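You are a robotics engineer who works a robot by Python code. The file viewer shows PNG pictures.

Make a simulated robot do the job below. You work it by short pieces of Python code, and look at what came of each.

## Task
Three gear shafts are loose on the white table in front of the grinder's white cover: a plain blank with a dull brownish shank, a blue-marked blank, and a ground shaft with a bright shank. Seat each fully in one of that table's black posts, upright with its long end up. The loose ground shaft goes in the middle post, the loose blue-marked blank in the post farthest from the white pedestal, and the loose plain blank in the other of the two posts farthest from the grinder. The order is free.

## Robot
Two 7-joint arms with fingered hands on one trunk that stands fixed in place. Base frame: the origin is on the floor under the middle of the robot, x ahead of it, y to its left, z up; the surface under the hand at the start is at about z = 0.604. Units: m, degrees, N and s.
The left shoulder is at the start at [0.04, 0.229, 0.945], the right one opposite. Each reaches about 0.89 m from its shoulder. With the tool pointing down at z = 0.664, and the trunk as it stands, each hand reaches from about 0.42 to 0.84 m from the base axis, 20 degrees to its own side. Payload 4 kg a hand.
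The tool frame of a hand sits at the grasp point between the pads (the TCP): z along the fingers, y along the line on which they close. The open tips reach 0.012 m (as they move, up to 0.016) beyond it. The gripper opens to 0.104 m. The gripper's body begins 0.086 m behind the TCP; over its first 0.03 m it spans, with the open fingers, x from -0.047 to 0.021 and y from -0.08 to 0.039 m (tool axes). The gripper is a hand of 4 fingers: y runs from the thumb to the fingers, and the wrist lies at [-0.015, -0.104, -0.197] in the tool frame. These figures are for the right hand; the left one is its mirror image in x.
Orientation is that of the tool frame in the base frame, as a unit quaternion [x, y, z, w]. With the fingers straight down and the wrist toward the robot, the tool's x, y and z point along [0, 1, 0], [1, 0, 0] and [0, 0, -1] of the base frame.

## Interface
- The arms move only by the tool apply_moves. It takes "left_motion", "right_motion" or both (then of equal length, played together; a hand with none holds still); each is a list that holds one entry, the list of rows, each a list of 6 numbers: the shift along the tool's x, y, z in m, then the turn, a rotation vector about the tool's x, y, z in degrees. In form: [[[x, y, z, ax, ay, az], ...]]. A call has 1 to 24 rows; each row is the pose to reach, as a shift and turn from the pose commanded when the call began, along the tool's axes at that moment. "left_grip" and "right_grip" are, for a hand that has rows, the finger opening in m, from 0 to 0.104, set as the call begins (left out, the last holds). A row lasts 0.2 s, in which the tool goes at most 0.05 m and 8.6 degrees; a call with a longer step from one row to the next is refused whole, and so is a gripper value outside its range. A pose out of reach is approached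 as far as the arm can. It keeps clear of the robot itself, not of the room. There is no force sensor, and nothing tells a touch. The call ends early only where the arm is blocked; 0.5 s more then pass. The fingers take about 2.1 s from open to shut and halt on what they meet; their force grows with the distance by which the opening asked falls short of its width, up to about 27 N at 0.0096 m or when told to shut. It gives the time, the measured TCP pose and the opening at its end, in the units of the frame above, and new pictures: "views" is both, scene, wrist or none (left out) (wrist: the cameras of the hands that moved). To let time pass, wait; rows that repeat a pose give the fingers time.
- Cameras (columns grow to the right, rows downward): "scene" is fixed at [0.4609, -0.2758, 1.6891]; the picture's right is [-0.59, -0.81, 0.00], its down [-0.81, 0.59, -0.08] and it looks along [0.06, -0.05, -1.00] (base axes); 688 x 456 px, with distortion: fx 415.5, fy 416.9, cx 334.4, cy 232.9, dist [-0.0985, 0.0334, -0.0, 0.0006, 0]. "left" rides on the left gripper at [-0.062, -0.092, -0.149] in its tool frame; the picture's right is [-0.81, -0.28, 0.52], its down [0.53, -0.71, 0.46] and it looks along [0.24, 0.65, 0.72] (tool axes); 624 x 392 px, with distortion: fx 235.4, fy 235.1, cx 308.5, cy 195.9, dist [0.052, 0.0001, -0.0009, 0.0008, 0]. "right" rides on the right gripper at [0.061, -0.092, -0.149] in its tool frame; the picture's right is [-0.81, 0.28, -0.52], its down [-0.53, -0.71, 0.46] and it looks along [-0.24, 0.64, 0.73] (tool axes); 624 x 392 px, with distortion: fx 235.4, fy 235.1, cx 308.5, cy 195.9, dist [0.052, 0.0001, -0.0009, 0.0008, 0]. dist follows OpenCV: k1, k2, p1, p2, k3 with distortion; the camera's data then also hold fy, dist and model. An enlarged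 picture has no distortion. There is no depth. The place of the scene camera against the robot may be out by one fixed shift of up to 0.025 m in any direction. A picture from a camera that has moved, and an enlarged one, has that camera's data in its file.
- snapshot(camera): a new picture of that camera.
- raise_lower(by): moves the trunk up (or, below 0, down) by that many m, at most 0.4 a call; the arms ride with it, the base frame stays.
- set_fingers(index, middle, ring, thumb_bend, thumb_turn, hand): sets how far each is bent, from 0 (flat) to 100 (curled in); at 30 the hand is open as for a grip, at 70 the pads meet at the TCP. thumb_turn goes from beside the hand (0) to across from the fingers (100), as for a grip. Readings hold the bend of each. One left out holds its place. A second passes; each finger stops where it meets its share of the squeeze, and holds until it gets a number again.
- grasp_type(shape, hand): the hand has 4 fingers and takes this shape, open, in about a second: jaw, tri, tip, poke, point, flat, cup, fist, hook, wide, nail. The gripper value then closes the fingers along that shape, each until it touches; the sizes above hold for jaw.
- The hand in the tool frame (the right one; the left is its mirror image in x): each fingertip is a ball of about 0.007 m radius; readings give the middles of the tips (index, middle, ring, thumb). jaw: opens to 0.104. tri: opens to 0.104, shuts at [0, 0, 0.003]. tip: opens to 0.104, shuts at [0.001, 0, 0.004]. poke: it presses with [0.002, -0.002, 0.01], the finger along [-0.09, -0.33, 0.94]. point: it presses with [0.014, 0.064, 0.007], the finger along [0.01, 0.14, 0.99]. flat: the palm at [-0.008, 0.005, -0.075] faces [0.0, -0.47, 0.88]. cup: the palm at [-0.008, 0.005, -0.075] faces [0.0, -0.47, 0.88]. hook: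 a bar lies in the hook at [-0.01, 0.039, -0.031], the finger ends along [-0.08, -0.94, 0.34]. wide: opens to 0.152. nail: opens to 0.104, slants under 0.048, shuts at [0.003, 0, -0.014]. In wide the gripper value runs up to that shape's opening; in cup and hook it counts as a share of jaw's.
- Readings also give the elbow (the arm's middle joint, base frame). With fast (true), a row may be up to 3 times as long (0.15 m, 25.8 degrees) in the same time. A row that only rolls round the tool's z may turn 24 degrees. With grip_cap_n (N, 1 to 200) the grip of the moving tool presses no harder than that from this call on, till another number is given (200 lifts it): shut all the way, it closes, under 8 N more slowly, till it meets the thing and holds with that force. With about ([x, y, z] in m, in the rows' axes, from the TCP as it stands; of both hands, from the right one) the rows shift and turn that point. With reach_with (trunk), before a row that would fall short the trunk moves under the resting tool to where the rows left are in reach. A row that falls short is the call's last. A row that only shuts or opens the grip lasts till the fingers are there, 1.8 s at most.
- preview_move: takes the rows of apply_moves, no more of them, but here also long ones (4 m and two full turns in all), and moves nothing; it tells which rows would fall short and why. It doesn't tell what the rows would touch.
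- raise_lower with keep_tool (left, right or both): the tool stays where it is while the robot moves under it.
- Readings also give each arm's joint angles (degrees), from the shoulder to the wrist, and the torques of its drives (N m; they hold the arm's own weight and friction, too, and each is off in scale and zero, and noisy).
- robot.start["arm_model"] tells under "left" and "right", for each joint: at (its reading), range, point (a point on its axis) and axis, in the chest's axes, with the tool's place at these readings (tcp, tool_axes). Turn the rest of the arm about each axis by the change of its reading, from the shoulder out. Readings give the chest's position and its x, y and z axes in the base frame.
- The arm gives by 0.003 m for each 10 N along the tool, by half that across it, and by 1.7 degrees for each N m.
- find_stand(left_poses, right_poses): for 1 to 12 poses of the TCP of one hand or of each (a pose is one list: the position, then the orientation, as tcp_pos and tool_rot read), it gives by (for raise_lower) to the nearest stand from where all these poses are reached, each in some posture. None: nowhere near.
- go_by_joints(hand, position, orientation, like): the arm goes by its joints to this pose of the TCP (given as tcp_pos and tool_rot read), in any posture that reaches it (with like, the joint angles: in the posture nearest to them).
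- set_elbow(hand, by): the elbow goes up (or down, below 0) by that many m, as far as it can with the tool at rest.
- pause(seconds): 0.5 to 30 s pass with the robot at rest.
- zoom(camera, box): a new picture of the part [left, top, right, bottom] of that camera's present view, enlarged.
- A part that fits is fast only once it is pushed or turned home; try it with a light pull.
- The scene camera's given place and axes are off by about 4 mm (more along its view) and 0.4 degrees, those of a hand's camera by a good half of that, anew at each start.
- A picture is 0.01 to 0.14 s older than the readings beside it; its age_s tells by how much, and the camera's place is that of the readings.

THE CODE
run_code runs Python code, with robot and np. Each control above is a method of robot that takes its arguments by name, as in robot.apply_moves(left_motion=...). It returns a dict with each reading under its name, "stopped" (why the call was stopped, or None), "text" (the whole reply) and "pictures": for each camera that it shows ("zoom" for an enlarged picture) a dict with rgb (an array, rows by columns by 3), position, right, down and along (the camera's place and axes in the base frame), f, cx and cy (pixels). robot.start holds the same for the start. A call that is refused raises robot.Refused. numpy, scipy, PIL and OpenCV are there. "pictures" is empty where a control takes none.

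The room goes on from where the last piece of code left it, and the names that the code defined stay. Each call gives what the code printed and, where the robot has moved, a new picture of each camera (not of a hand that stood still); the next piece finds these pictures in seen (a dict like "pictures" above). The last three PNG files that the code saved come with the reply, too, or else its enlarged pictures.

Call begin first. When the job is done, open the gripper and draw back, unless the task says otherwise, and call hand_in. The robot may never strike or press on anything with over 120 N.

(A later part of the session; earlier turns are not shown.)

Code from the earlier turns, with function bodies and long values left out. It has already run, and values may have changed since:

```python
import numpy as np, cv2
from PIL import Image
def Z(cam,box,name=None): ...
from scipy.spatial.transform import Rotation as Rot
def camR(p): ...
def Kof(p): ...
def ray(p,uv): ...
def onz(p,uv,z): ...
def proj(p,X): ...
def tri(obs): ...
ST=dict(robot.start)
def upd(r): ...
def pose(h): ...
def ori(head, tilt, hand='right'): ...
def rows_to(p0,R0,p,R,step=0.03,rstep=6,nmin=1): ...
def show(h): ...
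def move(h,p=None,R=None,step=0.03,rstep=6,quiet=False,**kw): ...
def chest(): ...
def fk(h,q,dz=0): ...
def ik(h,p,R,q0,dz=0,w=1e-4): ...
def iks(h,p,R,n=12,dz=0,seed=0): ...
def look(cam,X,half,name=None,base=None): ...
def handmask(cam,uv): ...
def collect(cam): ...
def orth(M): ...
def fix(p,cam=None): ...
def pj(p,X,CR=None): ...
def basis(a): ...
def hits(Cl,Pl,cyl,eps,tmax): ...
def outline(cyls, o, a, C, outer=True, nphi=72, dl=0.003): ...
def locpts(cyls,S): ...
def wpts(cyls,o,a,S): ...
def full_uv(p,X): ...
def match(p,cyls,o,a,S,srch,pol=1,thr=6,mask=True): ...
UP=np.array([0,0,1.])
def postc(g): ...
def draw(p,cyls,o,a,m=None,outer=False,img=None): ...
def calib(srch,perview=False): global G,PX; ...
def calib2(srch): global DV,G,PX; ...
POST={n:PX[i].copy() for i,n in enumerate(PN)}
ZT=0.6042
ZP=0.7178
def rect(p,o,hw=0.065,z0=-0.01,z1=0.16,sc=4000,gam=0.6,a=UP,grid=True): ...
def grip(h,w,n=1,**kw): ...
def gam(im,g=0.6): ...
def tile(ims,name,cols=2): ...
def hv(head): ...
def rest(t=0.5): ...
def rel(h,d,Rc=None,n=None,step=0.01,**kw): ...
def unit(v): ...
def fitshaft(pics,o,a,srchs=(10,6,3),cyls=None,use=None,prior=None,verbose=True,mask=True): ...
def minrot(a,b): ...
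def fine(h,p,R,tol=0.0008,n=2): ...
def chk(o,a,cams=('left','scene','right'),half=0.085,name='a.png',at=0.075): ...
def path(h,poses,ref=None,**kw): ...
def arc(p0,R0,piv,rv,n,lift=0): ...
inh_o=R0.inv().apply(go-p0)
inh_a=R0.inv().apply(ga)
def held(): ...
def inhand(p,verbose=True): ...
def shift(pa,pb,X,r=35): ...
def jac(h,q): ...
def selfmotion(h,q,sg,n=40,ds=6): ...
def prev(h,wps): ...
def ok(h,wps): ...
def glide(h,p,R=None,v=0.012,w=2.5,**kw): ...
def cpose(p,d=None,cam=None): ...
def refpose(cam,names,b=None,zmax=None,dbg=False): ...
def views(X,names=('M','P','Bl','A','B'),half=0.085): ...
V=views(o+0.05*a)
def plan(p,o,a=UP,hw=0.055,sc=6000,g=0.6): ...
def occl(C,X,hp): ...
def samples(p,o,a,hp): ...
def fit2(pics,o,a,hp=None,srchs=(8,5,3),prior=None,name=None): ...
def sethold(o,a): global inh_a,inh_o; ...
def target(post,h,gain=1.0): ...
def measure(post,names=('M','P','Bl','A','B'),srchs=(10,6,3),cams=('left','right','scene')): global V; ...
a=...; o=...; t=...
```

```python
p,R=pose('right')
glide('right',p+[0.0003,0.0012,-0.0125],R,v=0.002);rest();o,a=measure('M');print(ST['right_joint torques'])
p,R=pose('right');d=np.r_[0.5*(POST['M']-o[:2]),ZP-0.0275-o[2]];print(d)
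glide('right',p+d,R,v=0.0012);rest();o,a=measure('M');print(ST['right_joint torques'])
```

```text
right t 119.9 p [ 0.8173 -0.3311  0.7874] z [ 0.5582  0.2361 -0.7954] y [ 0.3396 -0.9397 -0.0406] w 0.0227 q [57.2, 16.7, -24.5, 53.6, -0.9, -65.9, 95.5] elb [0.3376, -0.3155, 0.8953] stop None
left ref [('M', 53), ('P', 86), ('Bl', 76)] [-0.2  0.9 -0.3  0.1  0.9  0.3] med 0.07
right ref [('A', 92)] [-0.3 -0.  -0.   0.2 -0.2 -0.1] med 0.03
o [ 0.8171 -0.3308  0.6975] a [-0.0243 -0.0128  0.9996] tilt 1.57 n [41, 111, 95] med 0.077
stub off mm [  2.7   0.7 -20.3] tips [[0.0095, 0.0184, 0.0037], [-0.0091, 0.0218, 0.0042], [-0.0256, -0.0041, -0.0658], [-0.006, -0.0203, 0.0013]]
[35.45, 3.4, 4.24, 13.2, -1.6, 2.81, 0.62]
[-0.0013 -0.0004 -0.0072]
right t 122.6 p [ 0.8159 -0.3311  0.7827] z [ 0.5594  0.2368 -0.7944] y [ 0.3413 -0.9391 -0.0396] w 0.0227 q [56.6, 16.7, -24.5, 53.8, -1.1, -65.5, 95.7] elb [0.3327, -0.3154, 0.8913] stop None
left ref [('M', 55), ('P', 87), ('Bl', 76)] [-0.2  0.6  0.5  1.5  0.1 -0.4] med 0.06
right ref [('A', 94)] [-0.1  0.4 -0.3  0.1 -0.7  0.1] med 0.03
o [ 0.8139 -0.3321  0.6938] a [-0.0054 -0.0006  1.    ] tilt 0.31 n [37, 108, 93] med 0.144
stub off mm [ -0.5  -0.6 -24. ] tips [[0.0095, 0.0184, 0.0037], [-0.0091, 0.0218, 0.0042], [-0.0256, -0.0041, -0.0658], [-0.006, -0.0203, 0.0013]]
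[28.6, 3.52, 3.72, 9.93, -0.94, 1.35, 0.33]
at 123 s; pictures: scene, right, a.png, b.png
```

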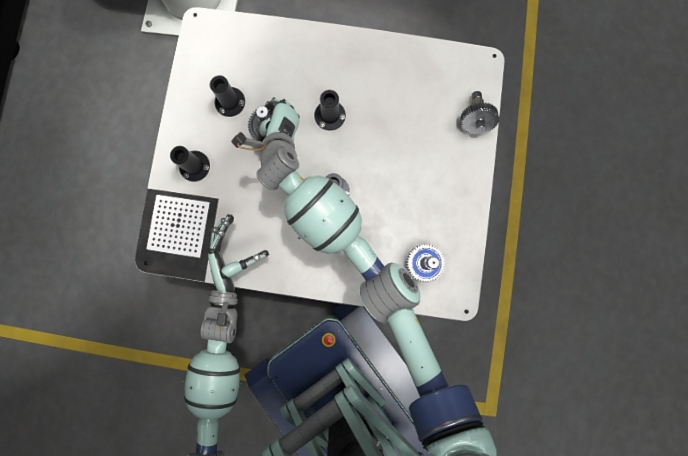

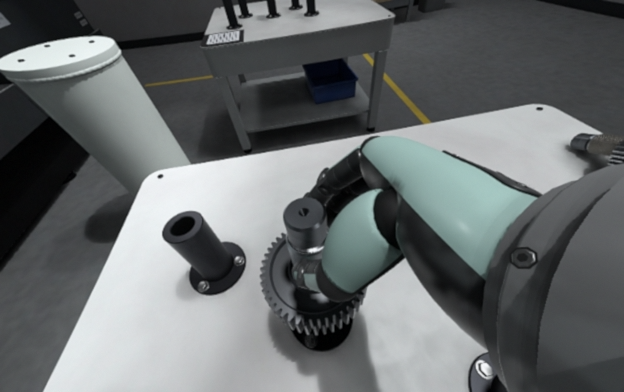

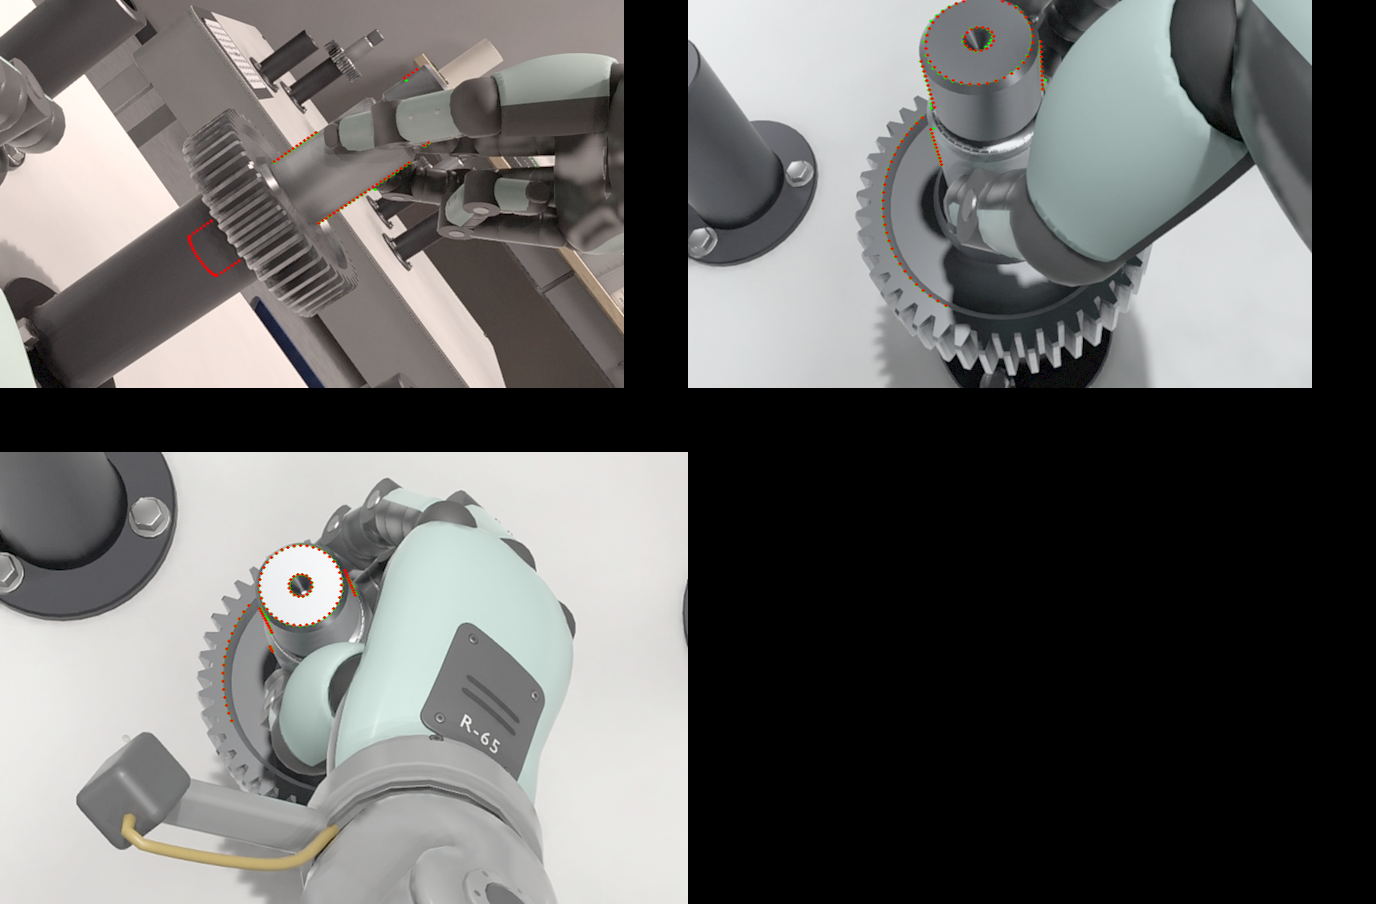

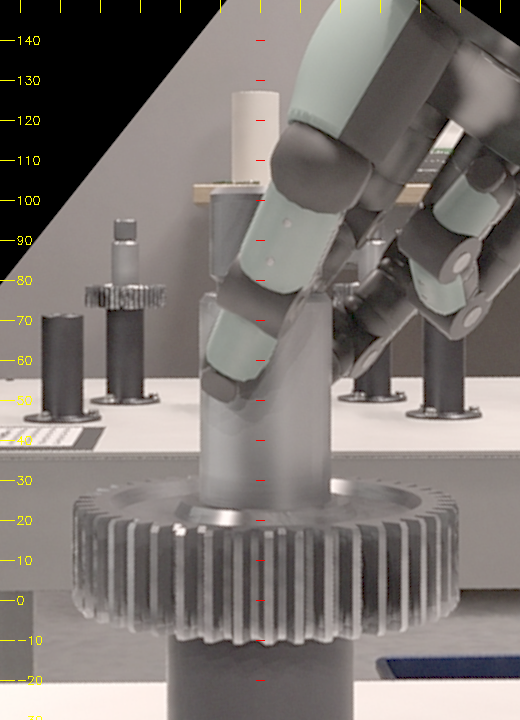

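```python
grip('right',0.045);grip('right',0.08);rest();print(ST['right_joint torques'])
p,R=pose('right');print(ok('right',[(p+[0,0,0.09],R)]))
glide('right',p+[0,0,0.09],R,v=0.012);rest()
def seated(post,names=('M','P','Bl','A','B'),cams=('left','scene')):
    global V
    o=np.r_[POST[post],ZP-0.0245];V=views(o+0.06*UP,names);o,a=fit2([V[c] for c in cams],o,UP,pose('right'),name='a.png')
    print(post,'stub off mm',((o-np.r_[POST[post],ZP])*1000).round(1))
    Image.fromarray(rect(V['left'],np.r_[POST[post],ZP],z0=-0.04,z1=0.12,gam=0.45)).save('b.png')
seated('M')
```

```text
right w 0.0464 bend [53.0, 52.0, 95.0, 51.0, 100.0] tips [[0.0089, 0.0302, 0.004], [-0.0086, 0.0299, 0.004], [-0.0252, -0.007, -0.0548], [-0.0006, -0.0296, 0.0018]] None
right w 0.0772 bend [39.0, 40.0, 95.0, 41.0, 99.0] tips [[0.0097, 0.0463, 0.005], [-0.0091, 0.0465, 0.0042], [-0.0252, -0.007, -0.0548], [0.0005, -0.0484, 0.0031]] None
[23.37, 2.71, 2.56, 6.53, -0.46, 0.66, 0.2]
OK
right t 129.9 p [ 0.8158 -0.3322  0.8703] z [ 0.5598  0.235  -0.7947] y [ 0.3407 -0.9394 -0.0378] w 0.0772 q [63.2, 17.9, -24.7, 57.6, 2.2, -74.6, 92.0] elb [0.3503, -0.3221, 0.9278] stop None
left ref [('M', 54), ('P', 86), ('Bl', 76)] [-0.4  0.8 -0.5  0.4  0.8 -0.1] med 0.07
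right ref [('A', 88)] [-0.1 -0.2  0.6  0.8 -0.8  1. ] med 0.04
Traceback (most recent call last):
  File "code47", line 10, in <module>
    seated('M')
    ~~~~~~^^^^^
  File "code47", line 7, in seated
    o=np.r_[POST[post],ZP-0.0245];V=views(o+0.06*UP,names);o,a=fit2([V[c] for c in cams],o,UP,pose('right'),name='a.png')
                                                               ~~~~^^^^^^^^^^^^^^^^^^^^^^^^^^^^^^^^^^^^^^^^^^^^^^^^^^^^^^
  File "code42", line 30, in fit2
    S,m,n=[np.vstack(x) for x in zip(*res)];obs.append((p,(wpts(cy,o,a,S)-o)@basis(a),m,n))
    ^^^^^
ValueError: not enough values to unpack (expected 3, got 0)
at 130 s; pictures: scene, right, 428_zoom.png, 429_zoom.png, 431_zoom.png
```

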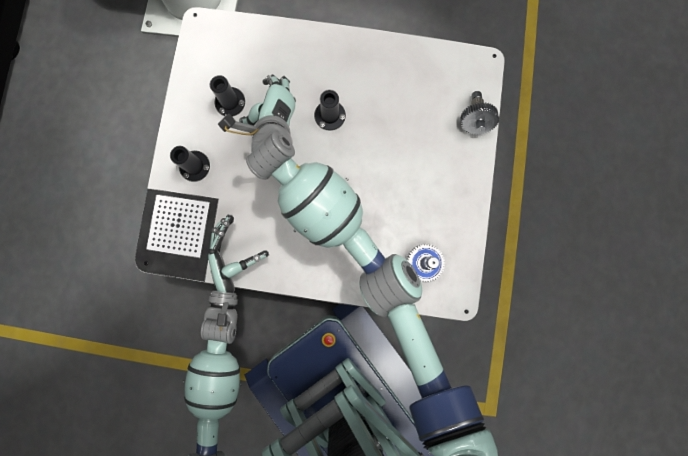

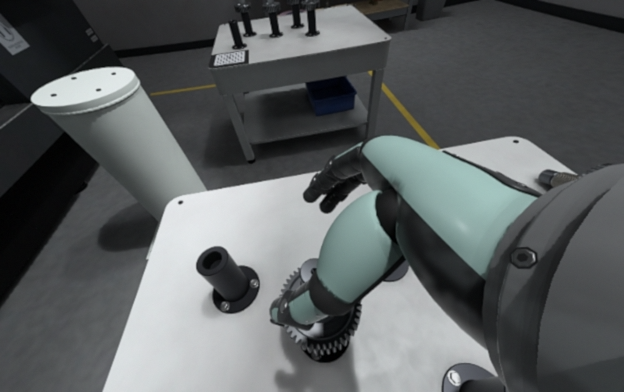

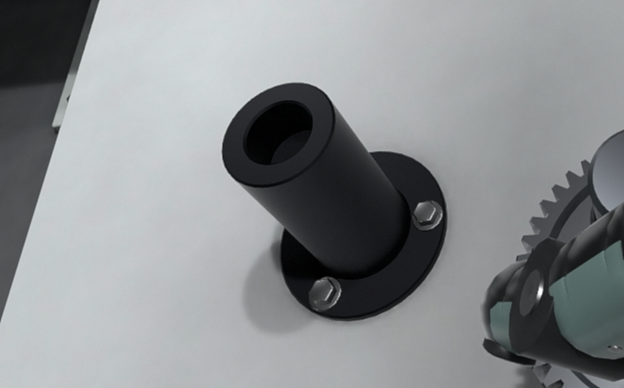

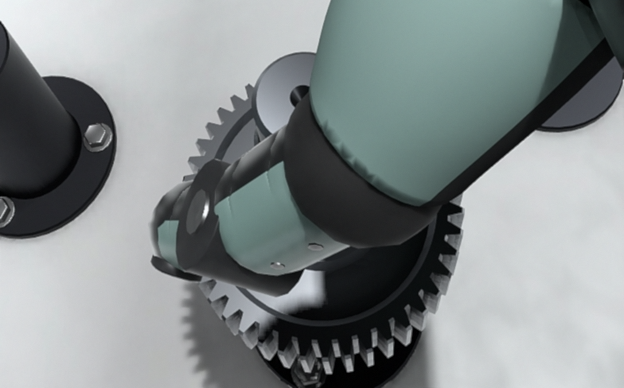

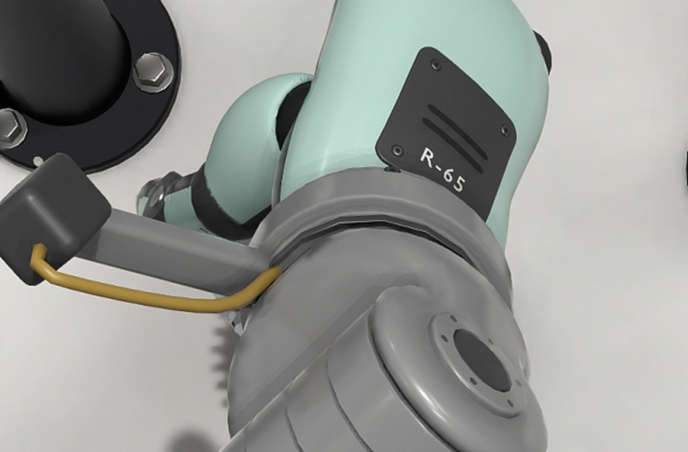

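```python
BS=np.array([0.3203,-0.4496,ZT]);hd=55;th=36
W=[([0.72,-0.40,0.90],ori(30,38)),([0.45,-0.50,0.87],ori(45,th)),(BS+[0,0,0.2],ori(hd,th)),(BS+[0,0,0.084],ori(hd,th)),([0.5,-0.45,0.85],ori(50,th)),(np.r_[POST['Bl'],0.84],ori(45,th)),(np.r_[POST['Bl'],0.77],ori(45,th))]
print(ok('right',W))
move('right',*W[0]);move('right',[0.50,-0.58,0.88],ori(40,th));rest()
seated('M')
b1=look('scene',BS+[0.005,-0.012,0.08],0.07)
```

```text
OK
right t 131.9 p [ 0.7207 -0.3989  0.8993] z [ 0.53    0.3034 -0.7919] y [ 0.5009 -0.8655  0.0036] w 0.0772 q [48.6, 35.2, -16.2, 87.5, 18.2, -81.3, 80.3] elb [0.2735, -0.4183, 0.8818] stop None
right t 134.4 p [ 0.4996 -0.5802  0.8804] z [ 0.4556  0.3782 -0.8058] y [ 0.6378 -0.7702 -0.0008] w 0.0772 q [-2.0, 55.0, 35.0, 104.8, 54.0, -74.4, 54.7] elb [0.0556, -0.5206, 0.8679] stop None
left ref [('M', 56), ('P', 89), ('Bl', 75)] [ 0.1  1.  -0.4 -0.1  1.3  0.2] med 0.07
right ref [('M', 66), ('P', 96), ('Bl', 83), ('A', 44)] [ 1.2  0.7 -1.2  0.3 -0.7  1.1] med 0.05
o [ 0.8138 -0.3323  0.6938] a [-0.0047  0.0008  1.    ] tilt 0.27 n [68, 188] med 0.131
M stub off mm [ -0.6  -0.8 -24. ]
at 135 s; pictures: scene, right, a.png, b.png
```

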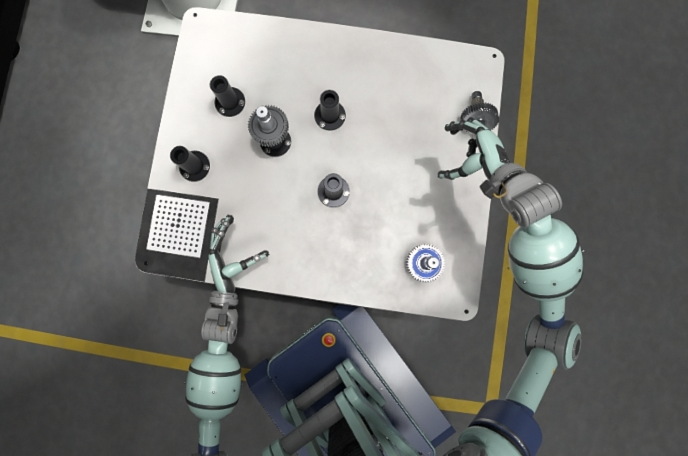

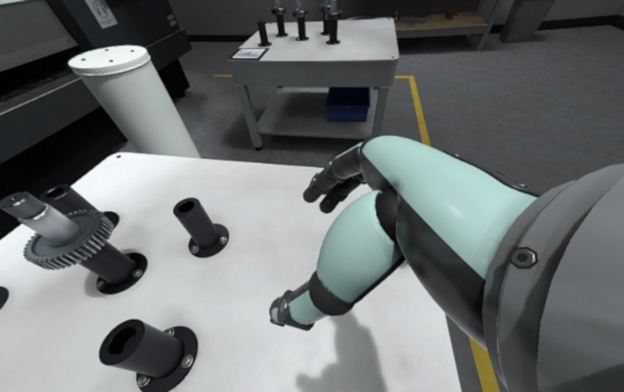

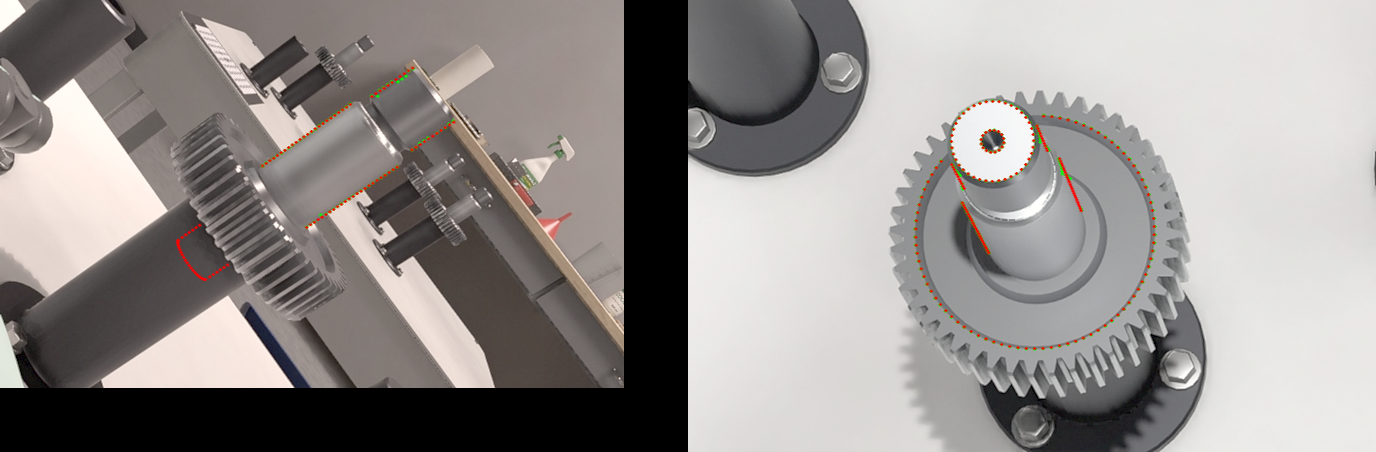

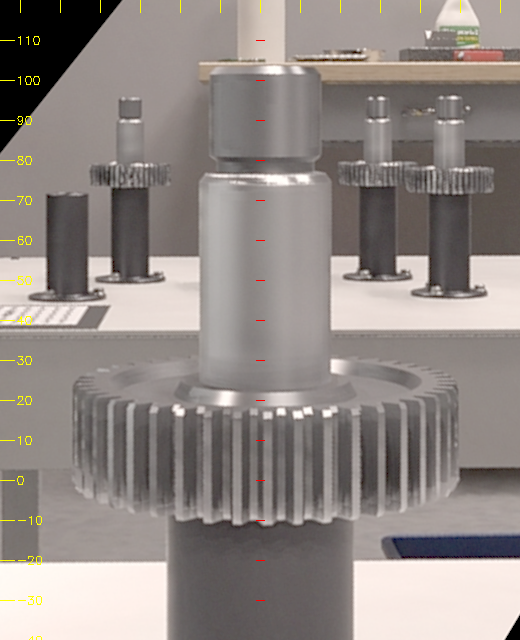

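```python
stand=lambda o,a:np.r_[(o[2]-ZT)*1e4,a[:2]*1e3]
o,a=fit2([b1],BS,UP,None,prior=stand,name='b.png');BS=np.r_[o[:2],ZT]
gR=ori(hd,th);gp=BS+[0,0,0.084]-0.001*hv(hd)
move('right',gp+[0,0,0.14],gR);move('right',gp+[0,0,0.075],gR,step=0.012);fine('right',gp+[0,0,0.075],gR,tol=0.0015,n=1)
ps=chk(BS,UP,cams=('scene','right'))
```

```text
o [ 0.3204 -0.4496  0.6042] a [0.0001 0.0001 1.    ] tilt 0.01 n [216] med 0.13
right t 136.9 p [ 0.3209 -0.4513  0.825 ] z [ 0.3313  0.4814 -0.8115] y [ 0.8197 -0.5728 -0.0051] w 0.0772 q [-29.3, 27.6, 60.8, 137.3, 67.9, -81.4, 37.3] elb [-0.0883, -0.4126, 0.7899] stop None
right t 138.4 p [ 0.3188 -0.4503  0.7646] z [ 0.3401  0.4848 -0.8058] y [ 0.8214 -0.5704  0.0035] w 0.0772 q [-31.3, 20.7, 54.9, 133.2, 63.9, -73.5, 28.3] elb [-0.1095, -0.3723, 0.7746] stop None
fine err mm [-0.9  0.1  1. ] deg 0.4 tq [0.4, 8.56, 3.98, 5.08, 0.39, 0.87, 0.15]
at 139 s; pictures: scene, right, b.png, a.png
```

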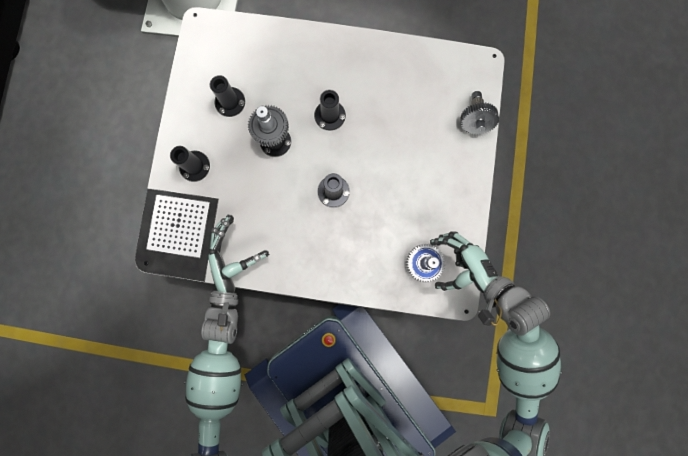

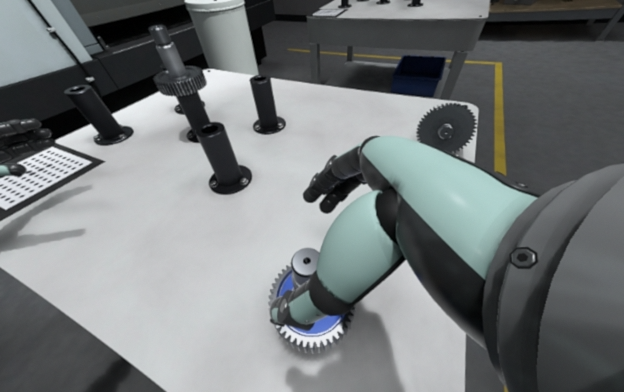

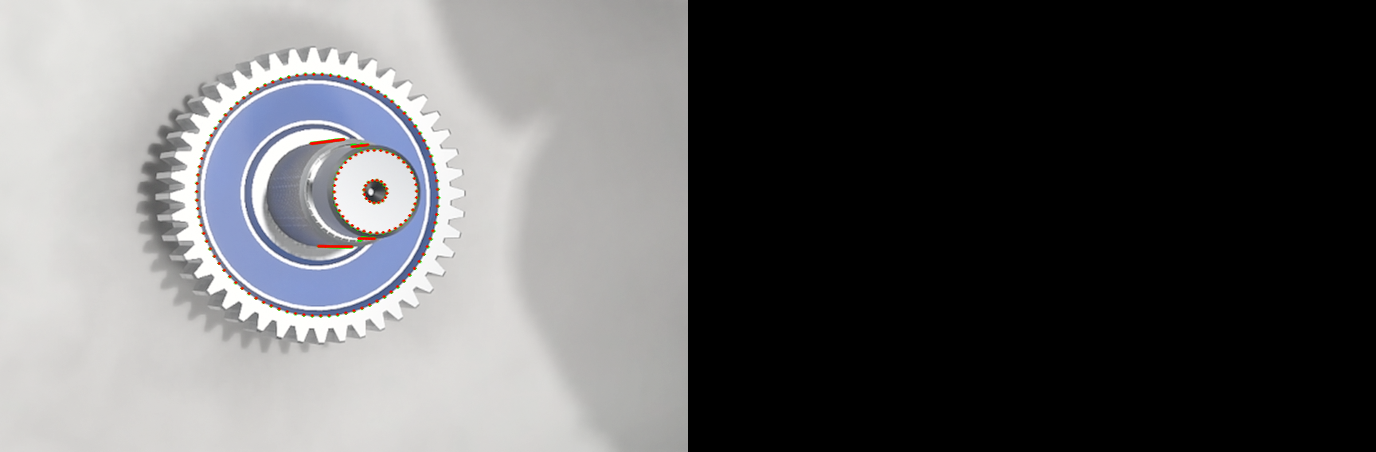

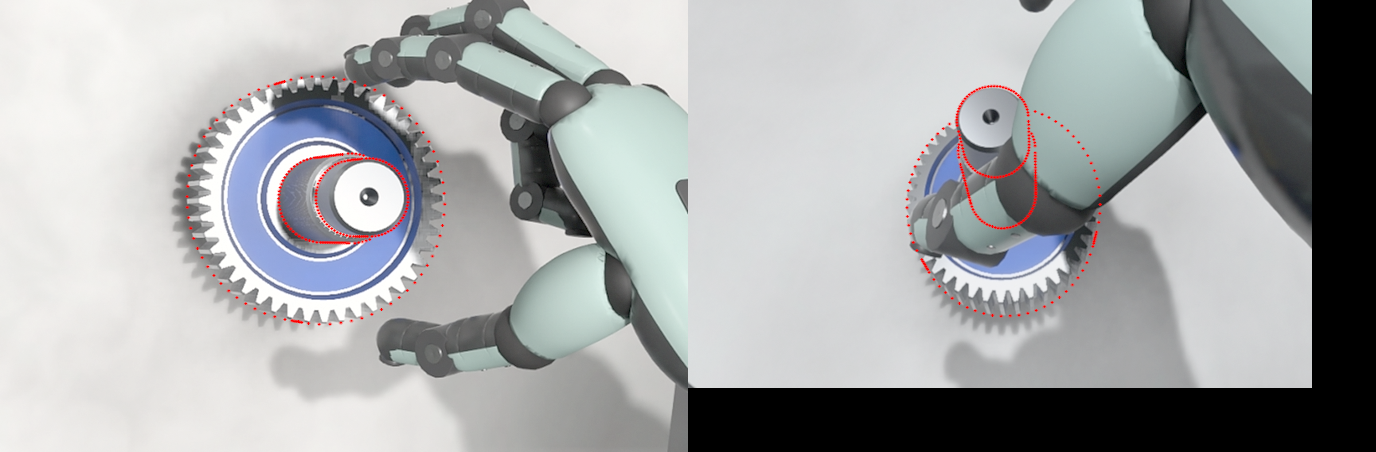

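```python
def approach(pts,R,o,a,Xref,cam='scene',half=0.085,at=0.075):
    X=o+at*a+(np.array([0.005,-0.012,0]) if cam=='scene' else 0);ref=look(cam,X,half)
    for p in pts:
        glide('right',p,R,v=0.006);z=look(cam,X,half);s,c=shift(ref,z,Xref,25);print('   part shift px',s,c,'tq',ST['right_joint torques'])
        if np.linalg.norm(s)>4 or c<0.6: print('MOVED?');return False
        ref=z
    return True
Xr=BS+[0.022,0.035,0.049]
if approach([gp+[0,0,d] for d in(0.055,0.037,0.018,0.0)],gR,BS,UP,Xr):
    fine('right',gp,gR,tol=0.0012,n=1);grip('right',0.046);rest()
ps=chk(BS,UP,cams=('scene','right'),half=0.06)
p,R=pose('right');T=p+R.apply(ST['right_fingertips'])-BS
print('along',T@UP,'h',T@hv(hd),'y',T@gR.apply([0,1,0]))
```

```text
right t 140.3 p [ 0.3187 -0.45    0.7435] z [ 0.3321  0.4785 -0.8129] y [ 0.821  -0.5709 -0.0007] w 0.0772 q [-31.7, 19.1, 52.7, 131.7, 62.1, -71.3, 26.0] elb [-0.1119, -0.3664, 0.7725] stop None
   part shift px [0. 0.] 1.0 tq [0.79, 8.3, 4.13, 5.67, 0.35, 0.78, 0.22]
right t 141.6 p [ 0.3195 -0.4506  0.7262] z [ 0.3371  0.4836 -0.8078] y [ 0.8217 -0.5699  0.0017] w 0.0772 q [-31.9, 17.6, 51.1, 129.7, 61.6, -69.0, 23.5] elb [-0.1123, -0.3564, 0.7699] stop None
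   part shift px [0. 0.] 1.0 tq [0.09, 7.47, 4.12, 5.45, 0.43, 0.86, 0.12]
right t 143.4 p [ 0.32   -0.4504  0.7044] z [ 0.3389  0.4793 -0.8096] y [ 0.8162 -0.5778 -0.0005] w 0.0772 q [-31.9, 16.0, 49.1, 127.7, 60.1, -66.4, 21.2] elb [-0.1167, -0.3486, 0.7648] stop None
   part shift px [0. 0.] 1.0 tq [0.15, 7.78, 3.75, 5.87, 0.51, 0.76, 0.08]
right t 145.0 p [ 0.3204 -0.4494  0.6902] z [ 0.3389  0.4793 -0.8096] y [ 0.8162 -0.5778 -0.0005] w 0.0772 q [-31.9, 15.1, 47.8, 125.9, 59.7, -64.6, 19.3] elb [-0.1181, -0.3384, 0.7603] stop None
   part shift px [0. 0.] 1.0 tq [-0.03, 7.66, 4.02, 5.85, 0.49, 0.69, 0.12]
fine err mm [-0.7 -0.9 -1.1] deg 0.26 tq [0.65, 8.09, 3.93, 6.24, 0.45, 0.78, 0.19]
right w 0.0442 bend [53.0, 53.0, 95.0, 53.0, 100.0] tips [[0.0092, 0.0305, 0.0044], [-0.0091, 0.029, 0.0038], [-0.0251, -0.0076, -0.0556], [-0.0003, -0.0292, 0.0038]] None
along [0.0847 0.0747 0.112  0.0808] h [ 0.0081 -0.0065 -0.0552 -0.0002] y [ 0.0305  0.0298 -0.0076 -0.0311]
at 149 s; pictures: scene, right, a.png
```

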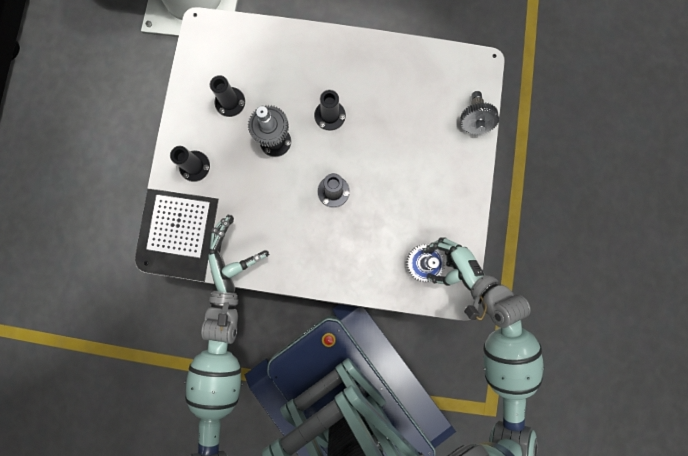

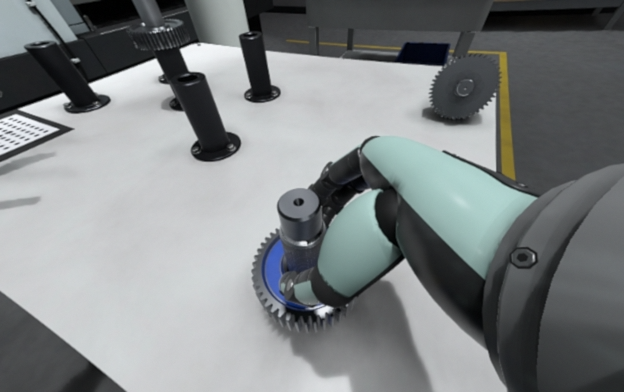

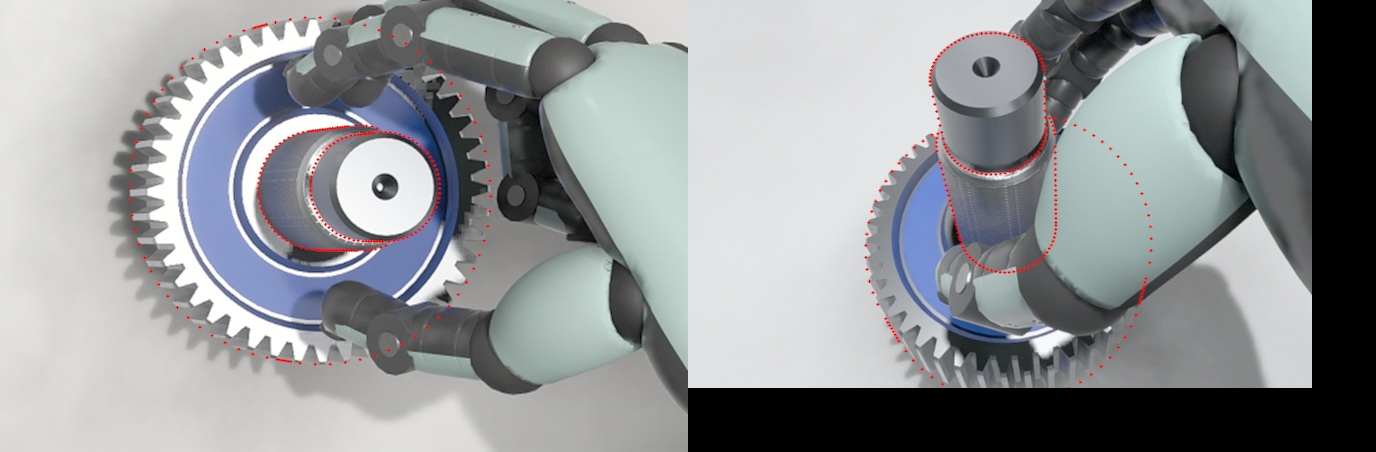

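```python
grip('right',0.0);rest(1.0);sethold(BS,UP);print(ST['right_fingertips'])
p,R=pose('right');glide('right',p+[0,0,0.018],R,v=0.004);rest(1.5);print(ST['right_fingertips'],ST['right_joint torques'])
def measure_rs(half=0.07):
    o,a=held();pr=look('right',o+0.075*a,0.065);ps=look('scene',o+0.06*a+[0.005,-0.012,0],half)
    o,a=fit2([pr,ps],o,a,pose('right'),srchs=(12,8,5,3),name='a.png');sethold(o,a);return o,a
o,a=measure_rs()
```

```text
right w 0.0233 bend [61.0, 61.0, 98.0, 59.0, 100.0] tips [[0.0094, 0.0194, 0.0037], [-0.0108, 0.0187, 0.003], [-0.0246, -0.0065, -0.0602], [0.0004, -0.0214, 0.0035]] None
[[0.0094, 0.0194, 0.0037], [-0.0108, 0.0187, 0.003], [-0.0251, -0.0048, -0.0656], [0.0004, -0.0214, 0.0035]]
right t 153.8 p [ 0.3202 -0.4515  0.704 ] z [ 0.3363  0.4887 -0.805 ] y [ 0.8215 -0.5702 -0.003 ] w 0.0219 q [-32.2, 16.3, 49.3, 127.3, 61.2, -66.4, 20.8] elb [-0.1146, -0.349, 0.7689] stop None
[[0.0079, 0.0196, 0.0042], [-0.0095, 0.0196, 0.0043], [-0.0251, -0.0048, -0.0656], [-0.0004, -0.0215, 0.003]] [4.38, 11.19, 7.44, 11.26, 2.18, 2.91, 0.65]
o [ 0.3185 -0.4466  0.6217] a [-0.0009 -0.0363  0.9993] tilt 2.08 n [128, 139] med 0.189
at 155 s; pictures: scene, right, a.png
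```

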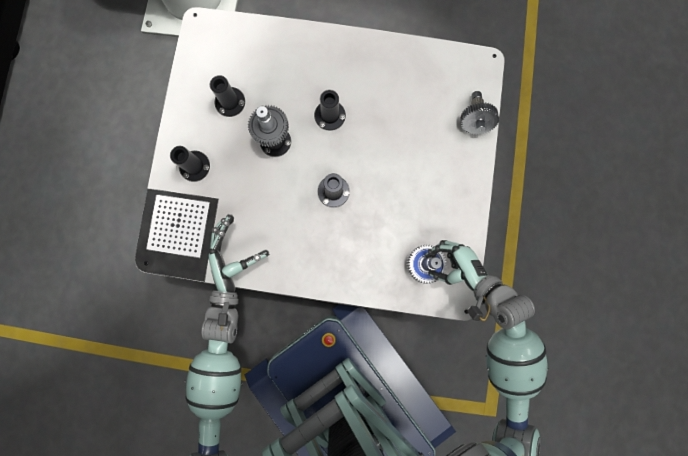

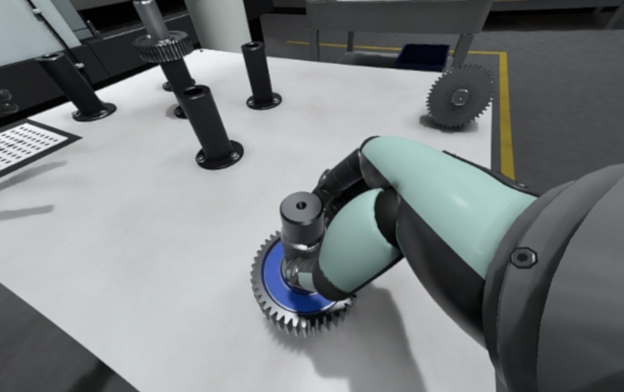

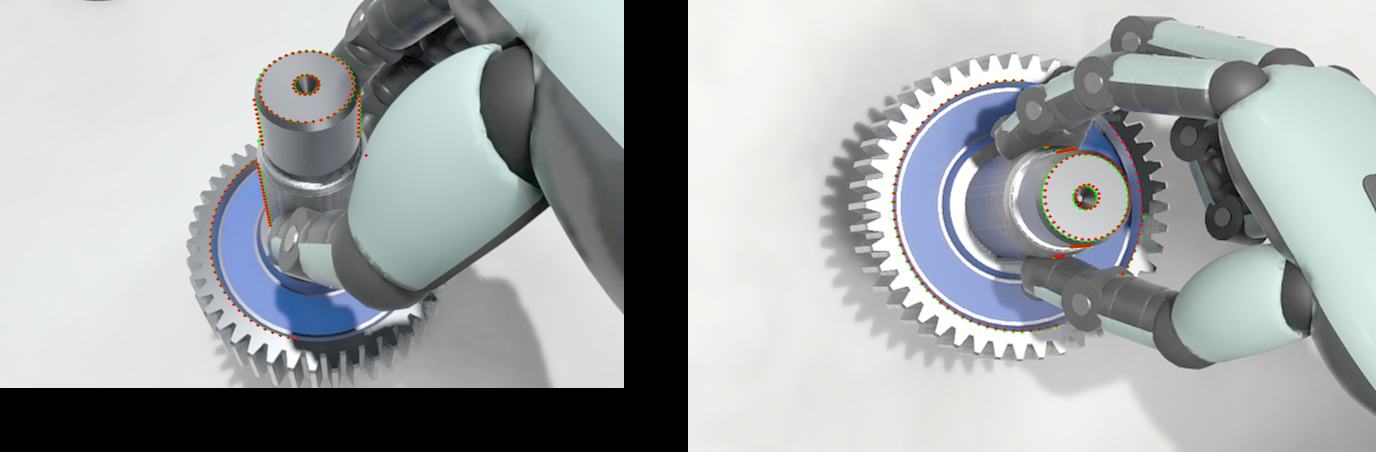

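```python
R2=ori(48,th-2)
W=[([0.42,-0.45,0.80],R2),([0.50,-0.42,0.835],R2),(np.r_[POST['Bl'],0.832],R2),(np.r_[POST['Bl'],0.775],R2)]
print(ok('right',W))
glide('right',[0.47,-0.43,0.835],R2);print(ST['right_fingertips'])
t=target('Bl',0.025);glide('right',*t);rest()
o,a=measure('Bl',srchs=(14,10,6,3))
```

```text
OK
right t 160.5 p [ 0.469  -0.43    0.8352] z [ 0.3732  0.4133 -0.8306] y [ 0.7428 -0.6695  0.0007] w 0.0205 q [-1.1, 35.6, 30.2, 128.6, 41.0, -87.3, 54.5] elb [0.0615, -0.4432, 0.78] stop None
[[0.0082, 0.0183, 0.0039], [-0.0095, 0.0196, 0.0043], [-0.0251, -0.0048, -0.0656], [-0.001, -0.0214, 0.0027]]
right t 165.3 p [ 0.613  -0.3781  0.8259] z [ 0.3893  0.4138 -0.8229] y [ 0.7449 -0.667   0.017 ] w 0.0205 q [22.9, 32.0, 4.7, 108.6, 26.8, -81.1, 58.2] elb [0.179, -0.4141, 0.797] stop None
left ref [('M', 56), ('P', 88), ('Bl', 76)] [ 0.3  1.1 -0.1  0.4  1.2 -0.1] med 0.07
right ref [('M', 49), ('A', 43), ('B', 78)] [-0.7  0.7  1.  -1.  -0.4 -1.6] med 0.05
o [ 0.615  -0.3721  0.742 ] a [-0.0277 -0.0315  0.9991] tilt 2.4 n [91, 118, 163] med 0.135
stub off mm [ 3.6  3.8 24.2] tips [[0.0082, 0.0183, 0.0039], [-0.0095, 0.0196, 0.0043], [-0.0251, -0.0048, -0.0656], [0.0007, -0.0215, 0.0027]]
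at 166 s; pictures: scene, right, a.png, b.png
```

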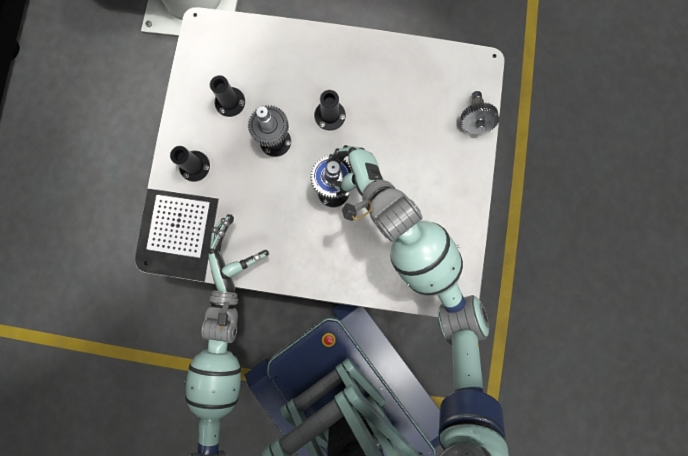

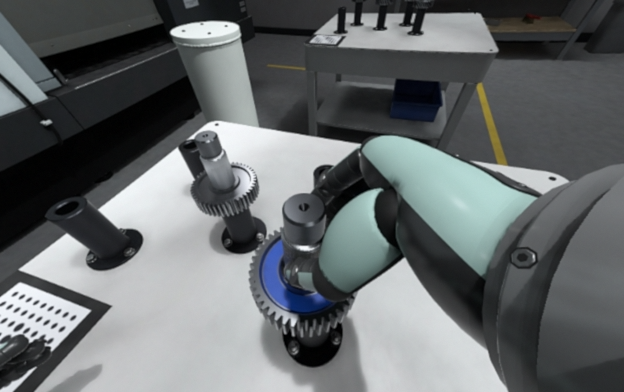

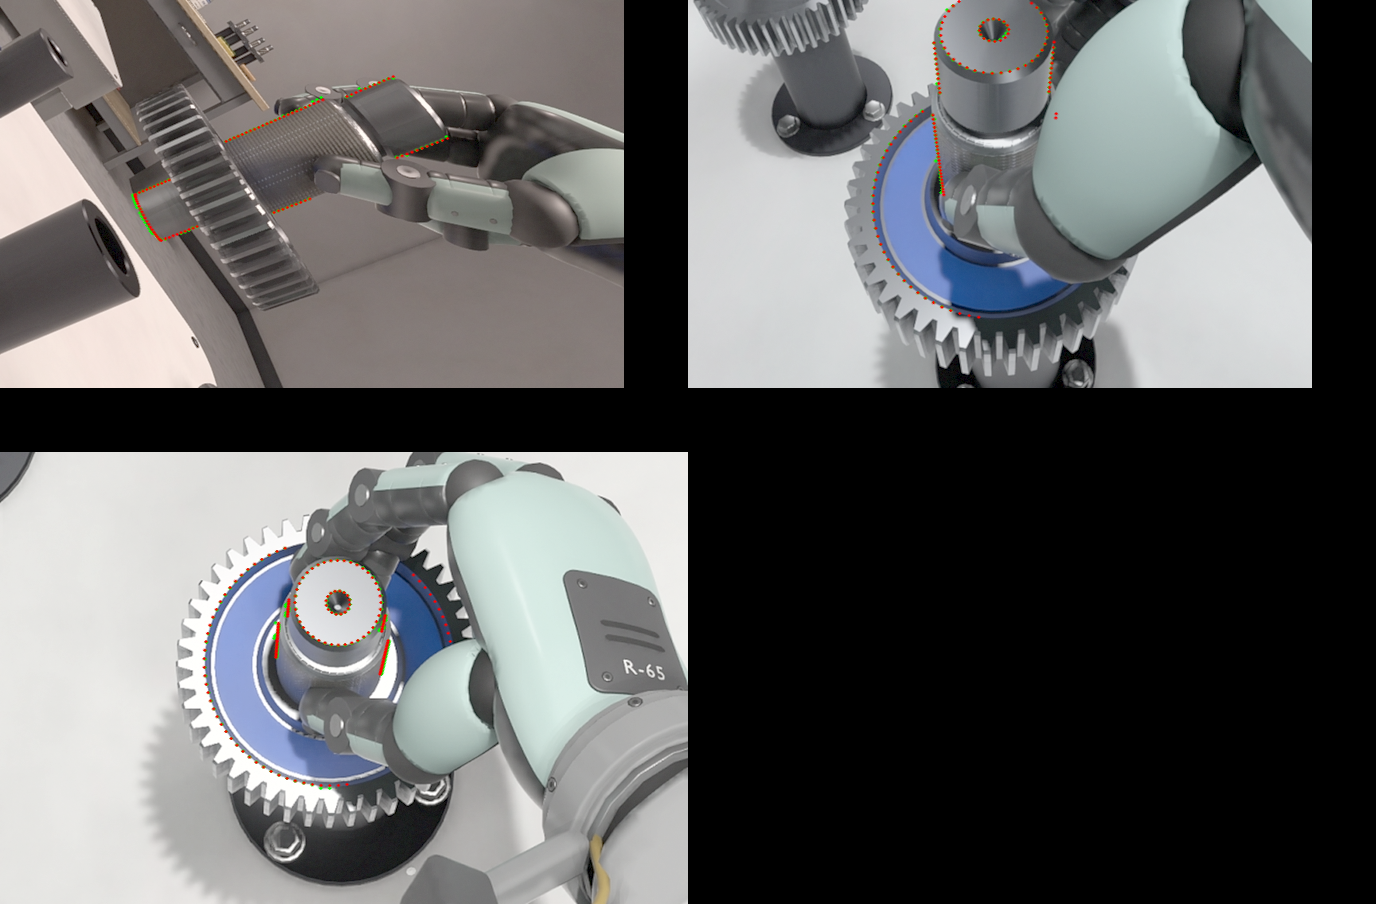

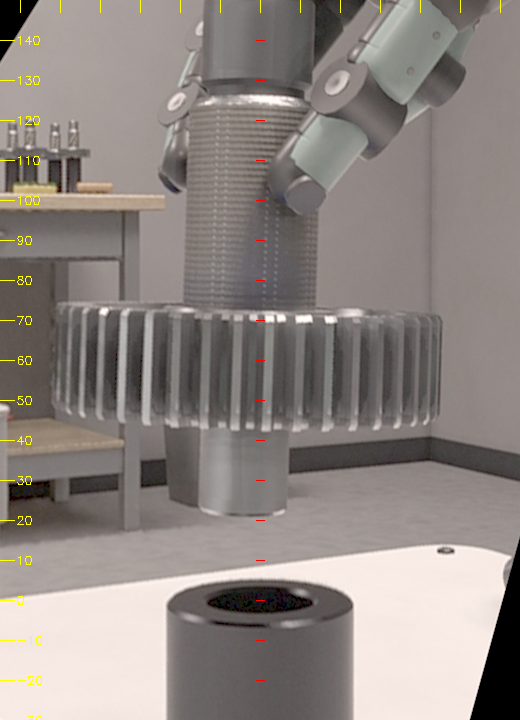

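```python
def align(post,names=('M','P','Bl','A','B')):
    o,a=held()
    for i,h in enumerate((0.009,0.004,0.003,0.003,0.003)):
        t=target(post,h,gain=1.0 if np.degrees(np.arccos(a[2]))>1.3 else 0)
        if i>=2: p,R=pose('right');t=(p+0.7*(t[0]-p),t[1]) if (R.inv()*t[1]).magnitude()<1e-6 else t
        glide('right',*t,v=0.003,w=0.8);rest();o,a=measure(post,names)
        if i>=1 and np.linalg.norm(o[:2]-POST[post])<0.0015 and a[2]>np.cos(np.radians(2)): return True
    return False
if align('Bl'):
    o,a=held();p,R=pose('right');glide('right',p+np.r_[0.5*(POST['Bl']-o[:2]),ZP-0.008-o[2]],R,v=0.002);rest();o,a=measure('Bl');print(ST['right_joint torques'])
```

```text
right t 167.7 p [ 0.6122 -0.3775  0.8108] z [ 0.3659  0.3899 -0.845 ] y [ 0.7452 -0.6667  0.0151] w 0.0204 q [22.3, 32.1, 3.5, 108.0, 25.3, -81.1, 57.8] elb [0.1757, -0.4139, 0.7969] stop None
left ref [('M', 55), ('P', 89), ('Bl', 75)] [ 0.3  1.1 -0.1  0.3  1.2 -0.2] med 0.07
right ref [('M', 55), ('A', 43), ('B', 73)] [ 0.3  0.4  0.6 -0.4  0.4  0.4] med 0.06
o [ 0.6128 -0.3743  0.7272] a [-0.0189 -0.0092  0.9998] tilt 1.2 n [84, 120, 163] med 0.123
stub off mm [1.4 1.6 9.4] tips [[0.0093, 0.0168, 0.0037], [-0.0095, 0.0196, 0.0043], [-0.0251, -0.0048, -0.0656], [-0.001, -0.0217, 0.003]]
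right t 169.2 p [ 0.6104 -0.3813  0.8048] z [ 0.3659  0.3899 -0.845 ] y [ 0.7452 -0.6667  0.0151] w 0.0204 q [21.4, 32.2, 3.9, 107.6, 25.6, -80.1, 57.4] elb [0.1724, -0.4112, 0.7945] stop None
left ref [('M', 55), ('P', 89), ('Bl', 70)] [ 0.5  0.9 -0.2 -0.   0.9 -0.3] med 0.06
right ref [('M', 56), ('A', 36), ('B', 71)] [-0.7  0.5  0.5 -1.1  0.2  0.8] med 0.05
o [ 0.612  -0.3776  0.7209] a [-0.0207 -0.0114  0.9997] tilt 1.35 n [89, 120, 164] med 0.108
stub off mm [ 0.6 -1.8  3.1] tips [[0.0093, 0.0168, 0.0037], [-0.0095, 0.0196, 0.0043], [-0.0251, -0.0048, -0.0656], [-0.001, -0.0217, 0.003]]
right t 170.6 p [ 0.6101 -0.3763  0.8054] z [ 0.3482  0.3768 -0.8584] y [ 0.7469 -0.6648  0.0112] w 0.0212 q [22.4, 32.3, 2.7, 107.8, 24.7, -81.9, 57.7] elb [0.179, -0.415, 0.7916] stop None
left ref [('M', 56), ('P', 90), ('Bl', 69)] [ 0.4  0.9 -0.2  0.1  0.9 -0.3] med 0.06
right ref [('M', 54), ('A', 45), ('B', 73)] [ 0.  -0.4 -0.1 -0.7 -1.7 -1.1] med 0.06
o [ 0.608  -0.3738  0.7216] a [ 0.0153 -0.0149  0.9998] tilt 1.22 n [88, 121, 164] med 0.093
stub off mm [-3.4  2.1  3.8] tips [[0.0069, 0.0186, 0.0039], [-0.01, 0.0182, 0.0036], [-0.0251, -0.0048, -0.0656], [-0.0006, -0.0223, 0.0037]]
right t 171.9 p [ 0.6143 -0.3798  0.8058] z [ 0.3467  0.3762 -0.8593] y [ 0.7471 -0.6647  0.0104] w 0.0212 q [23.1, 32.2, 2.5, 106.7, 24.8, -81.5, 57.3] elb [0.1814, -0.4151, 0.798] stop None
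left ref [('M', 56), ('P', 88), ('Bl', 69)] [ 0.5  0.9 -0.1  0.   0.9 -0.1] med 0.06
right ref [('M', 56), ('A', 43), ('B', 73)] [ 0.3 -0.2  0.9 -0.2  0.4 -0.7] med 0.05
o [ 0.6126 -0.3764  0.7211] a [ 0.0095 -0.0078  0.9999] tilt 0.7 n [84, 125, 164] med 0.121
stub off mm [ 1.2 -0.5  3.3] tips [[0.0069, 0.0186, 0.0039], [-0.01, 0.0182, 0.0036], [-0.0251, -0.0048, -0.0656], [-0.0009, -0.0219, 0.0033]]
right t 174.3 p [ 0.6131 -0.3802  0.7936] z [ 0.3479  0.3782 -0.8579] y [ 0.7461 -0.6658  0.009 ] w 0.0212 q [21.6, 31.8, 2.6, 106.4, 24.3, -79.8, 57.2] elb [0.1775, -0.4109, 0.7942] stop None
left ref [('M', 55), ('P', 89), ('Bl', 75)] [ 0.5  0.9 -0.1 -0.   0.8 -0.3] med 0.07
right ref [('M', 56), ('A', 41), ('B', 70)] [ 0.1  0.1 -0.  -0.9 -0.4 -1.1] med 0.05
o [ 0.6118 -0.376   0.7086] a [ 0.004  -0.0116  0.9999] tilt 0.7 n [56, 123, 164] med 0.094
stub off mm [ 0.4 -0.1 -9.2] tips [[0.0069, 0.0186, 0.0039], [-0.01, 0.0182, 0.0036], [-0.0251, -0.0048, -0.0656], [-0.0009, -0.0219, 0.0033]]
[24.06, 10.85, 8.04, 11.5, -0.18, 3.36, 0.61]
at 175 s; pictures: scene, right, a.png, b.png
```

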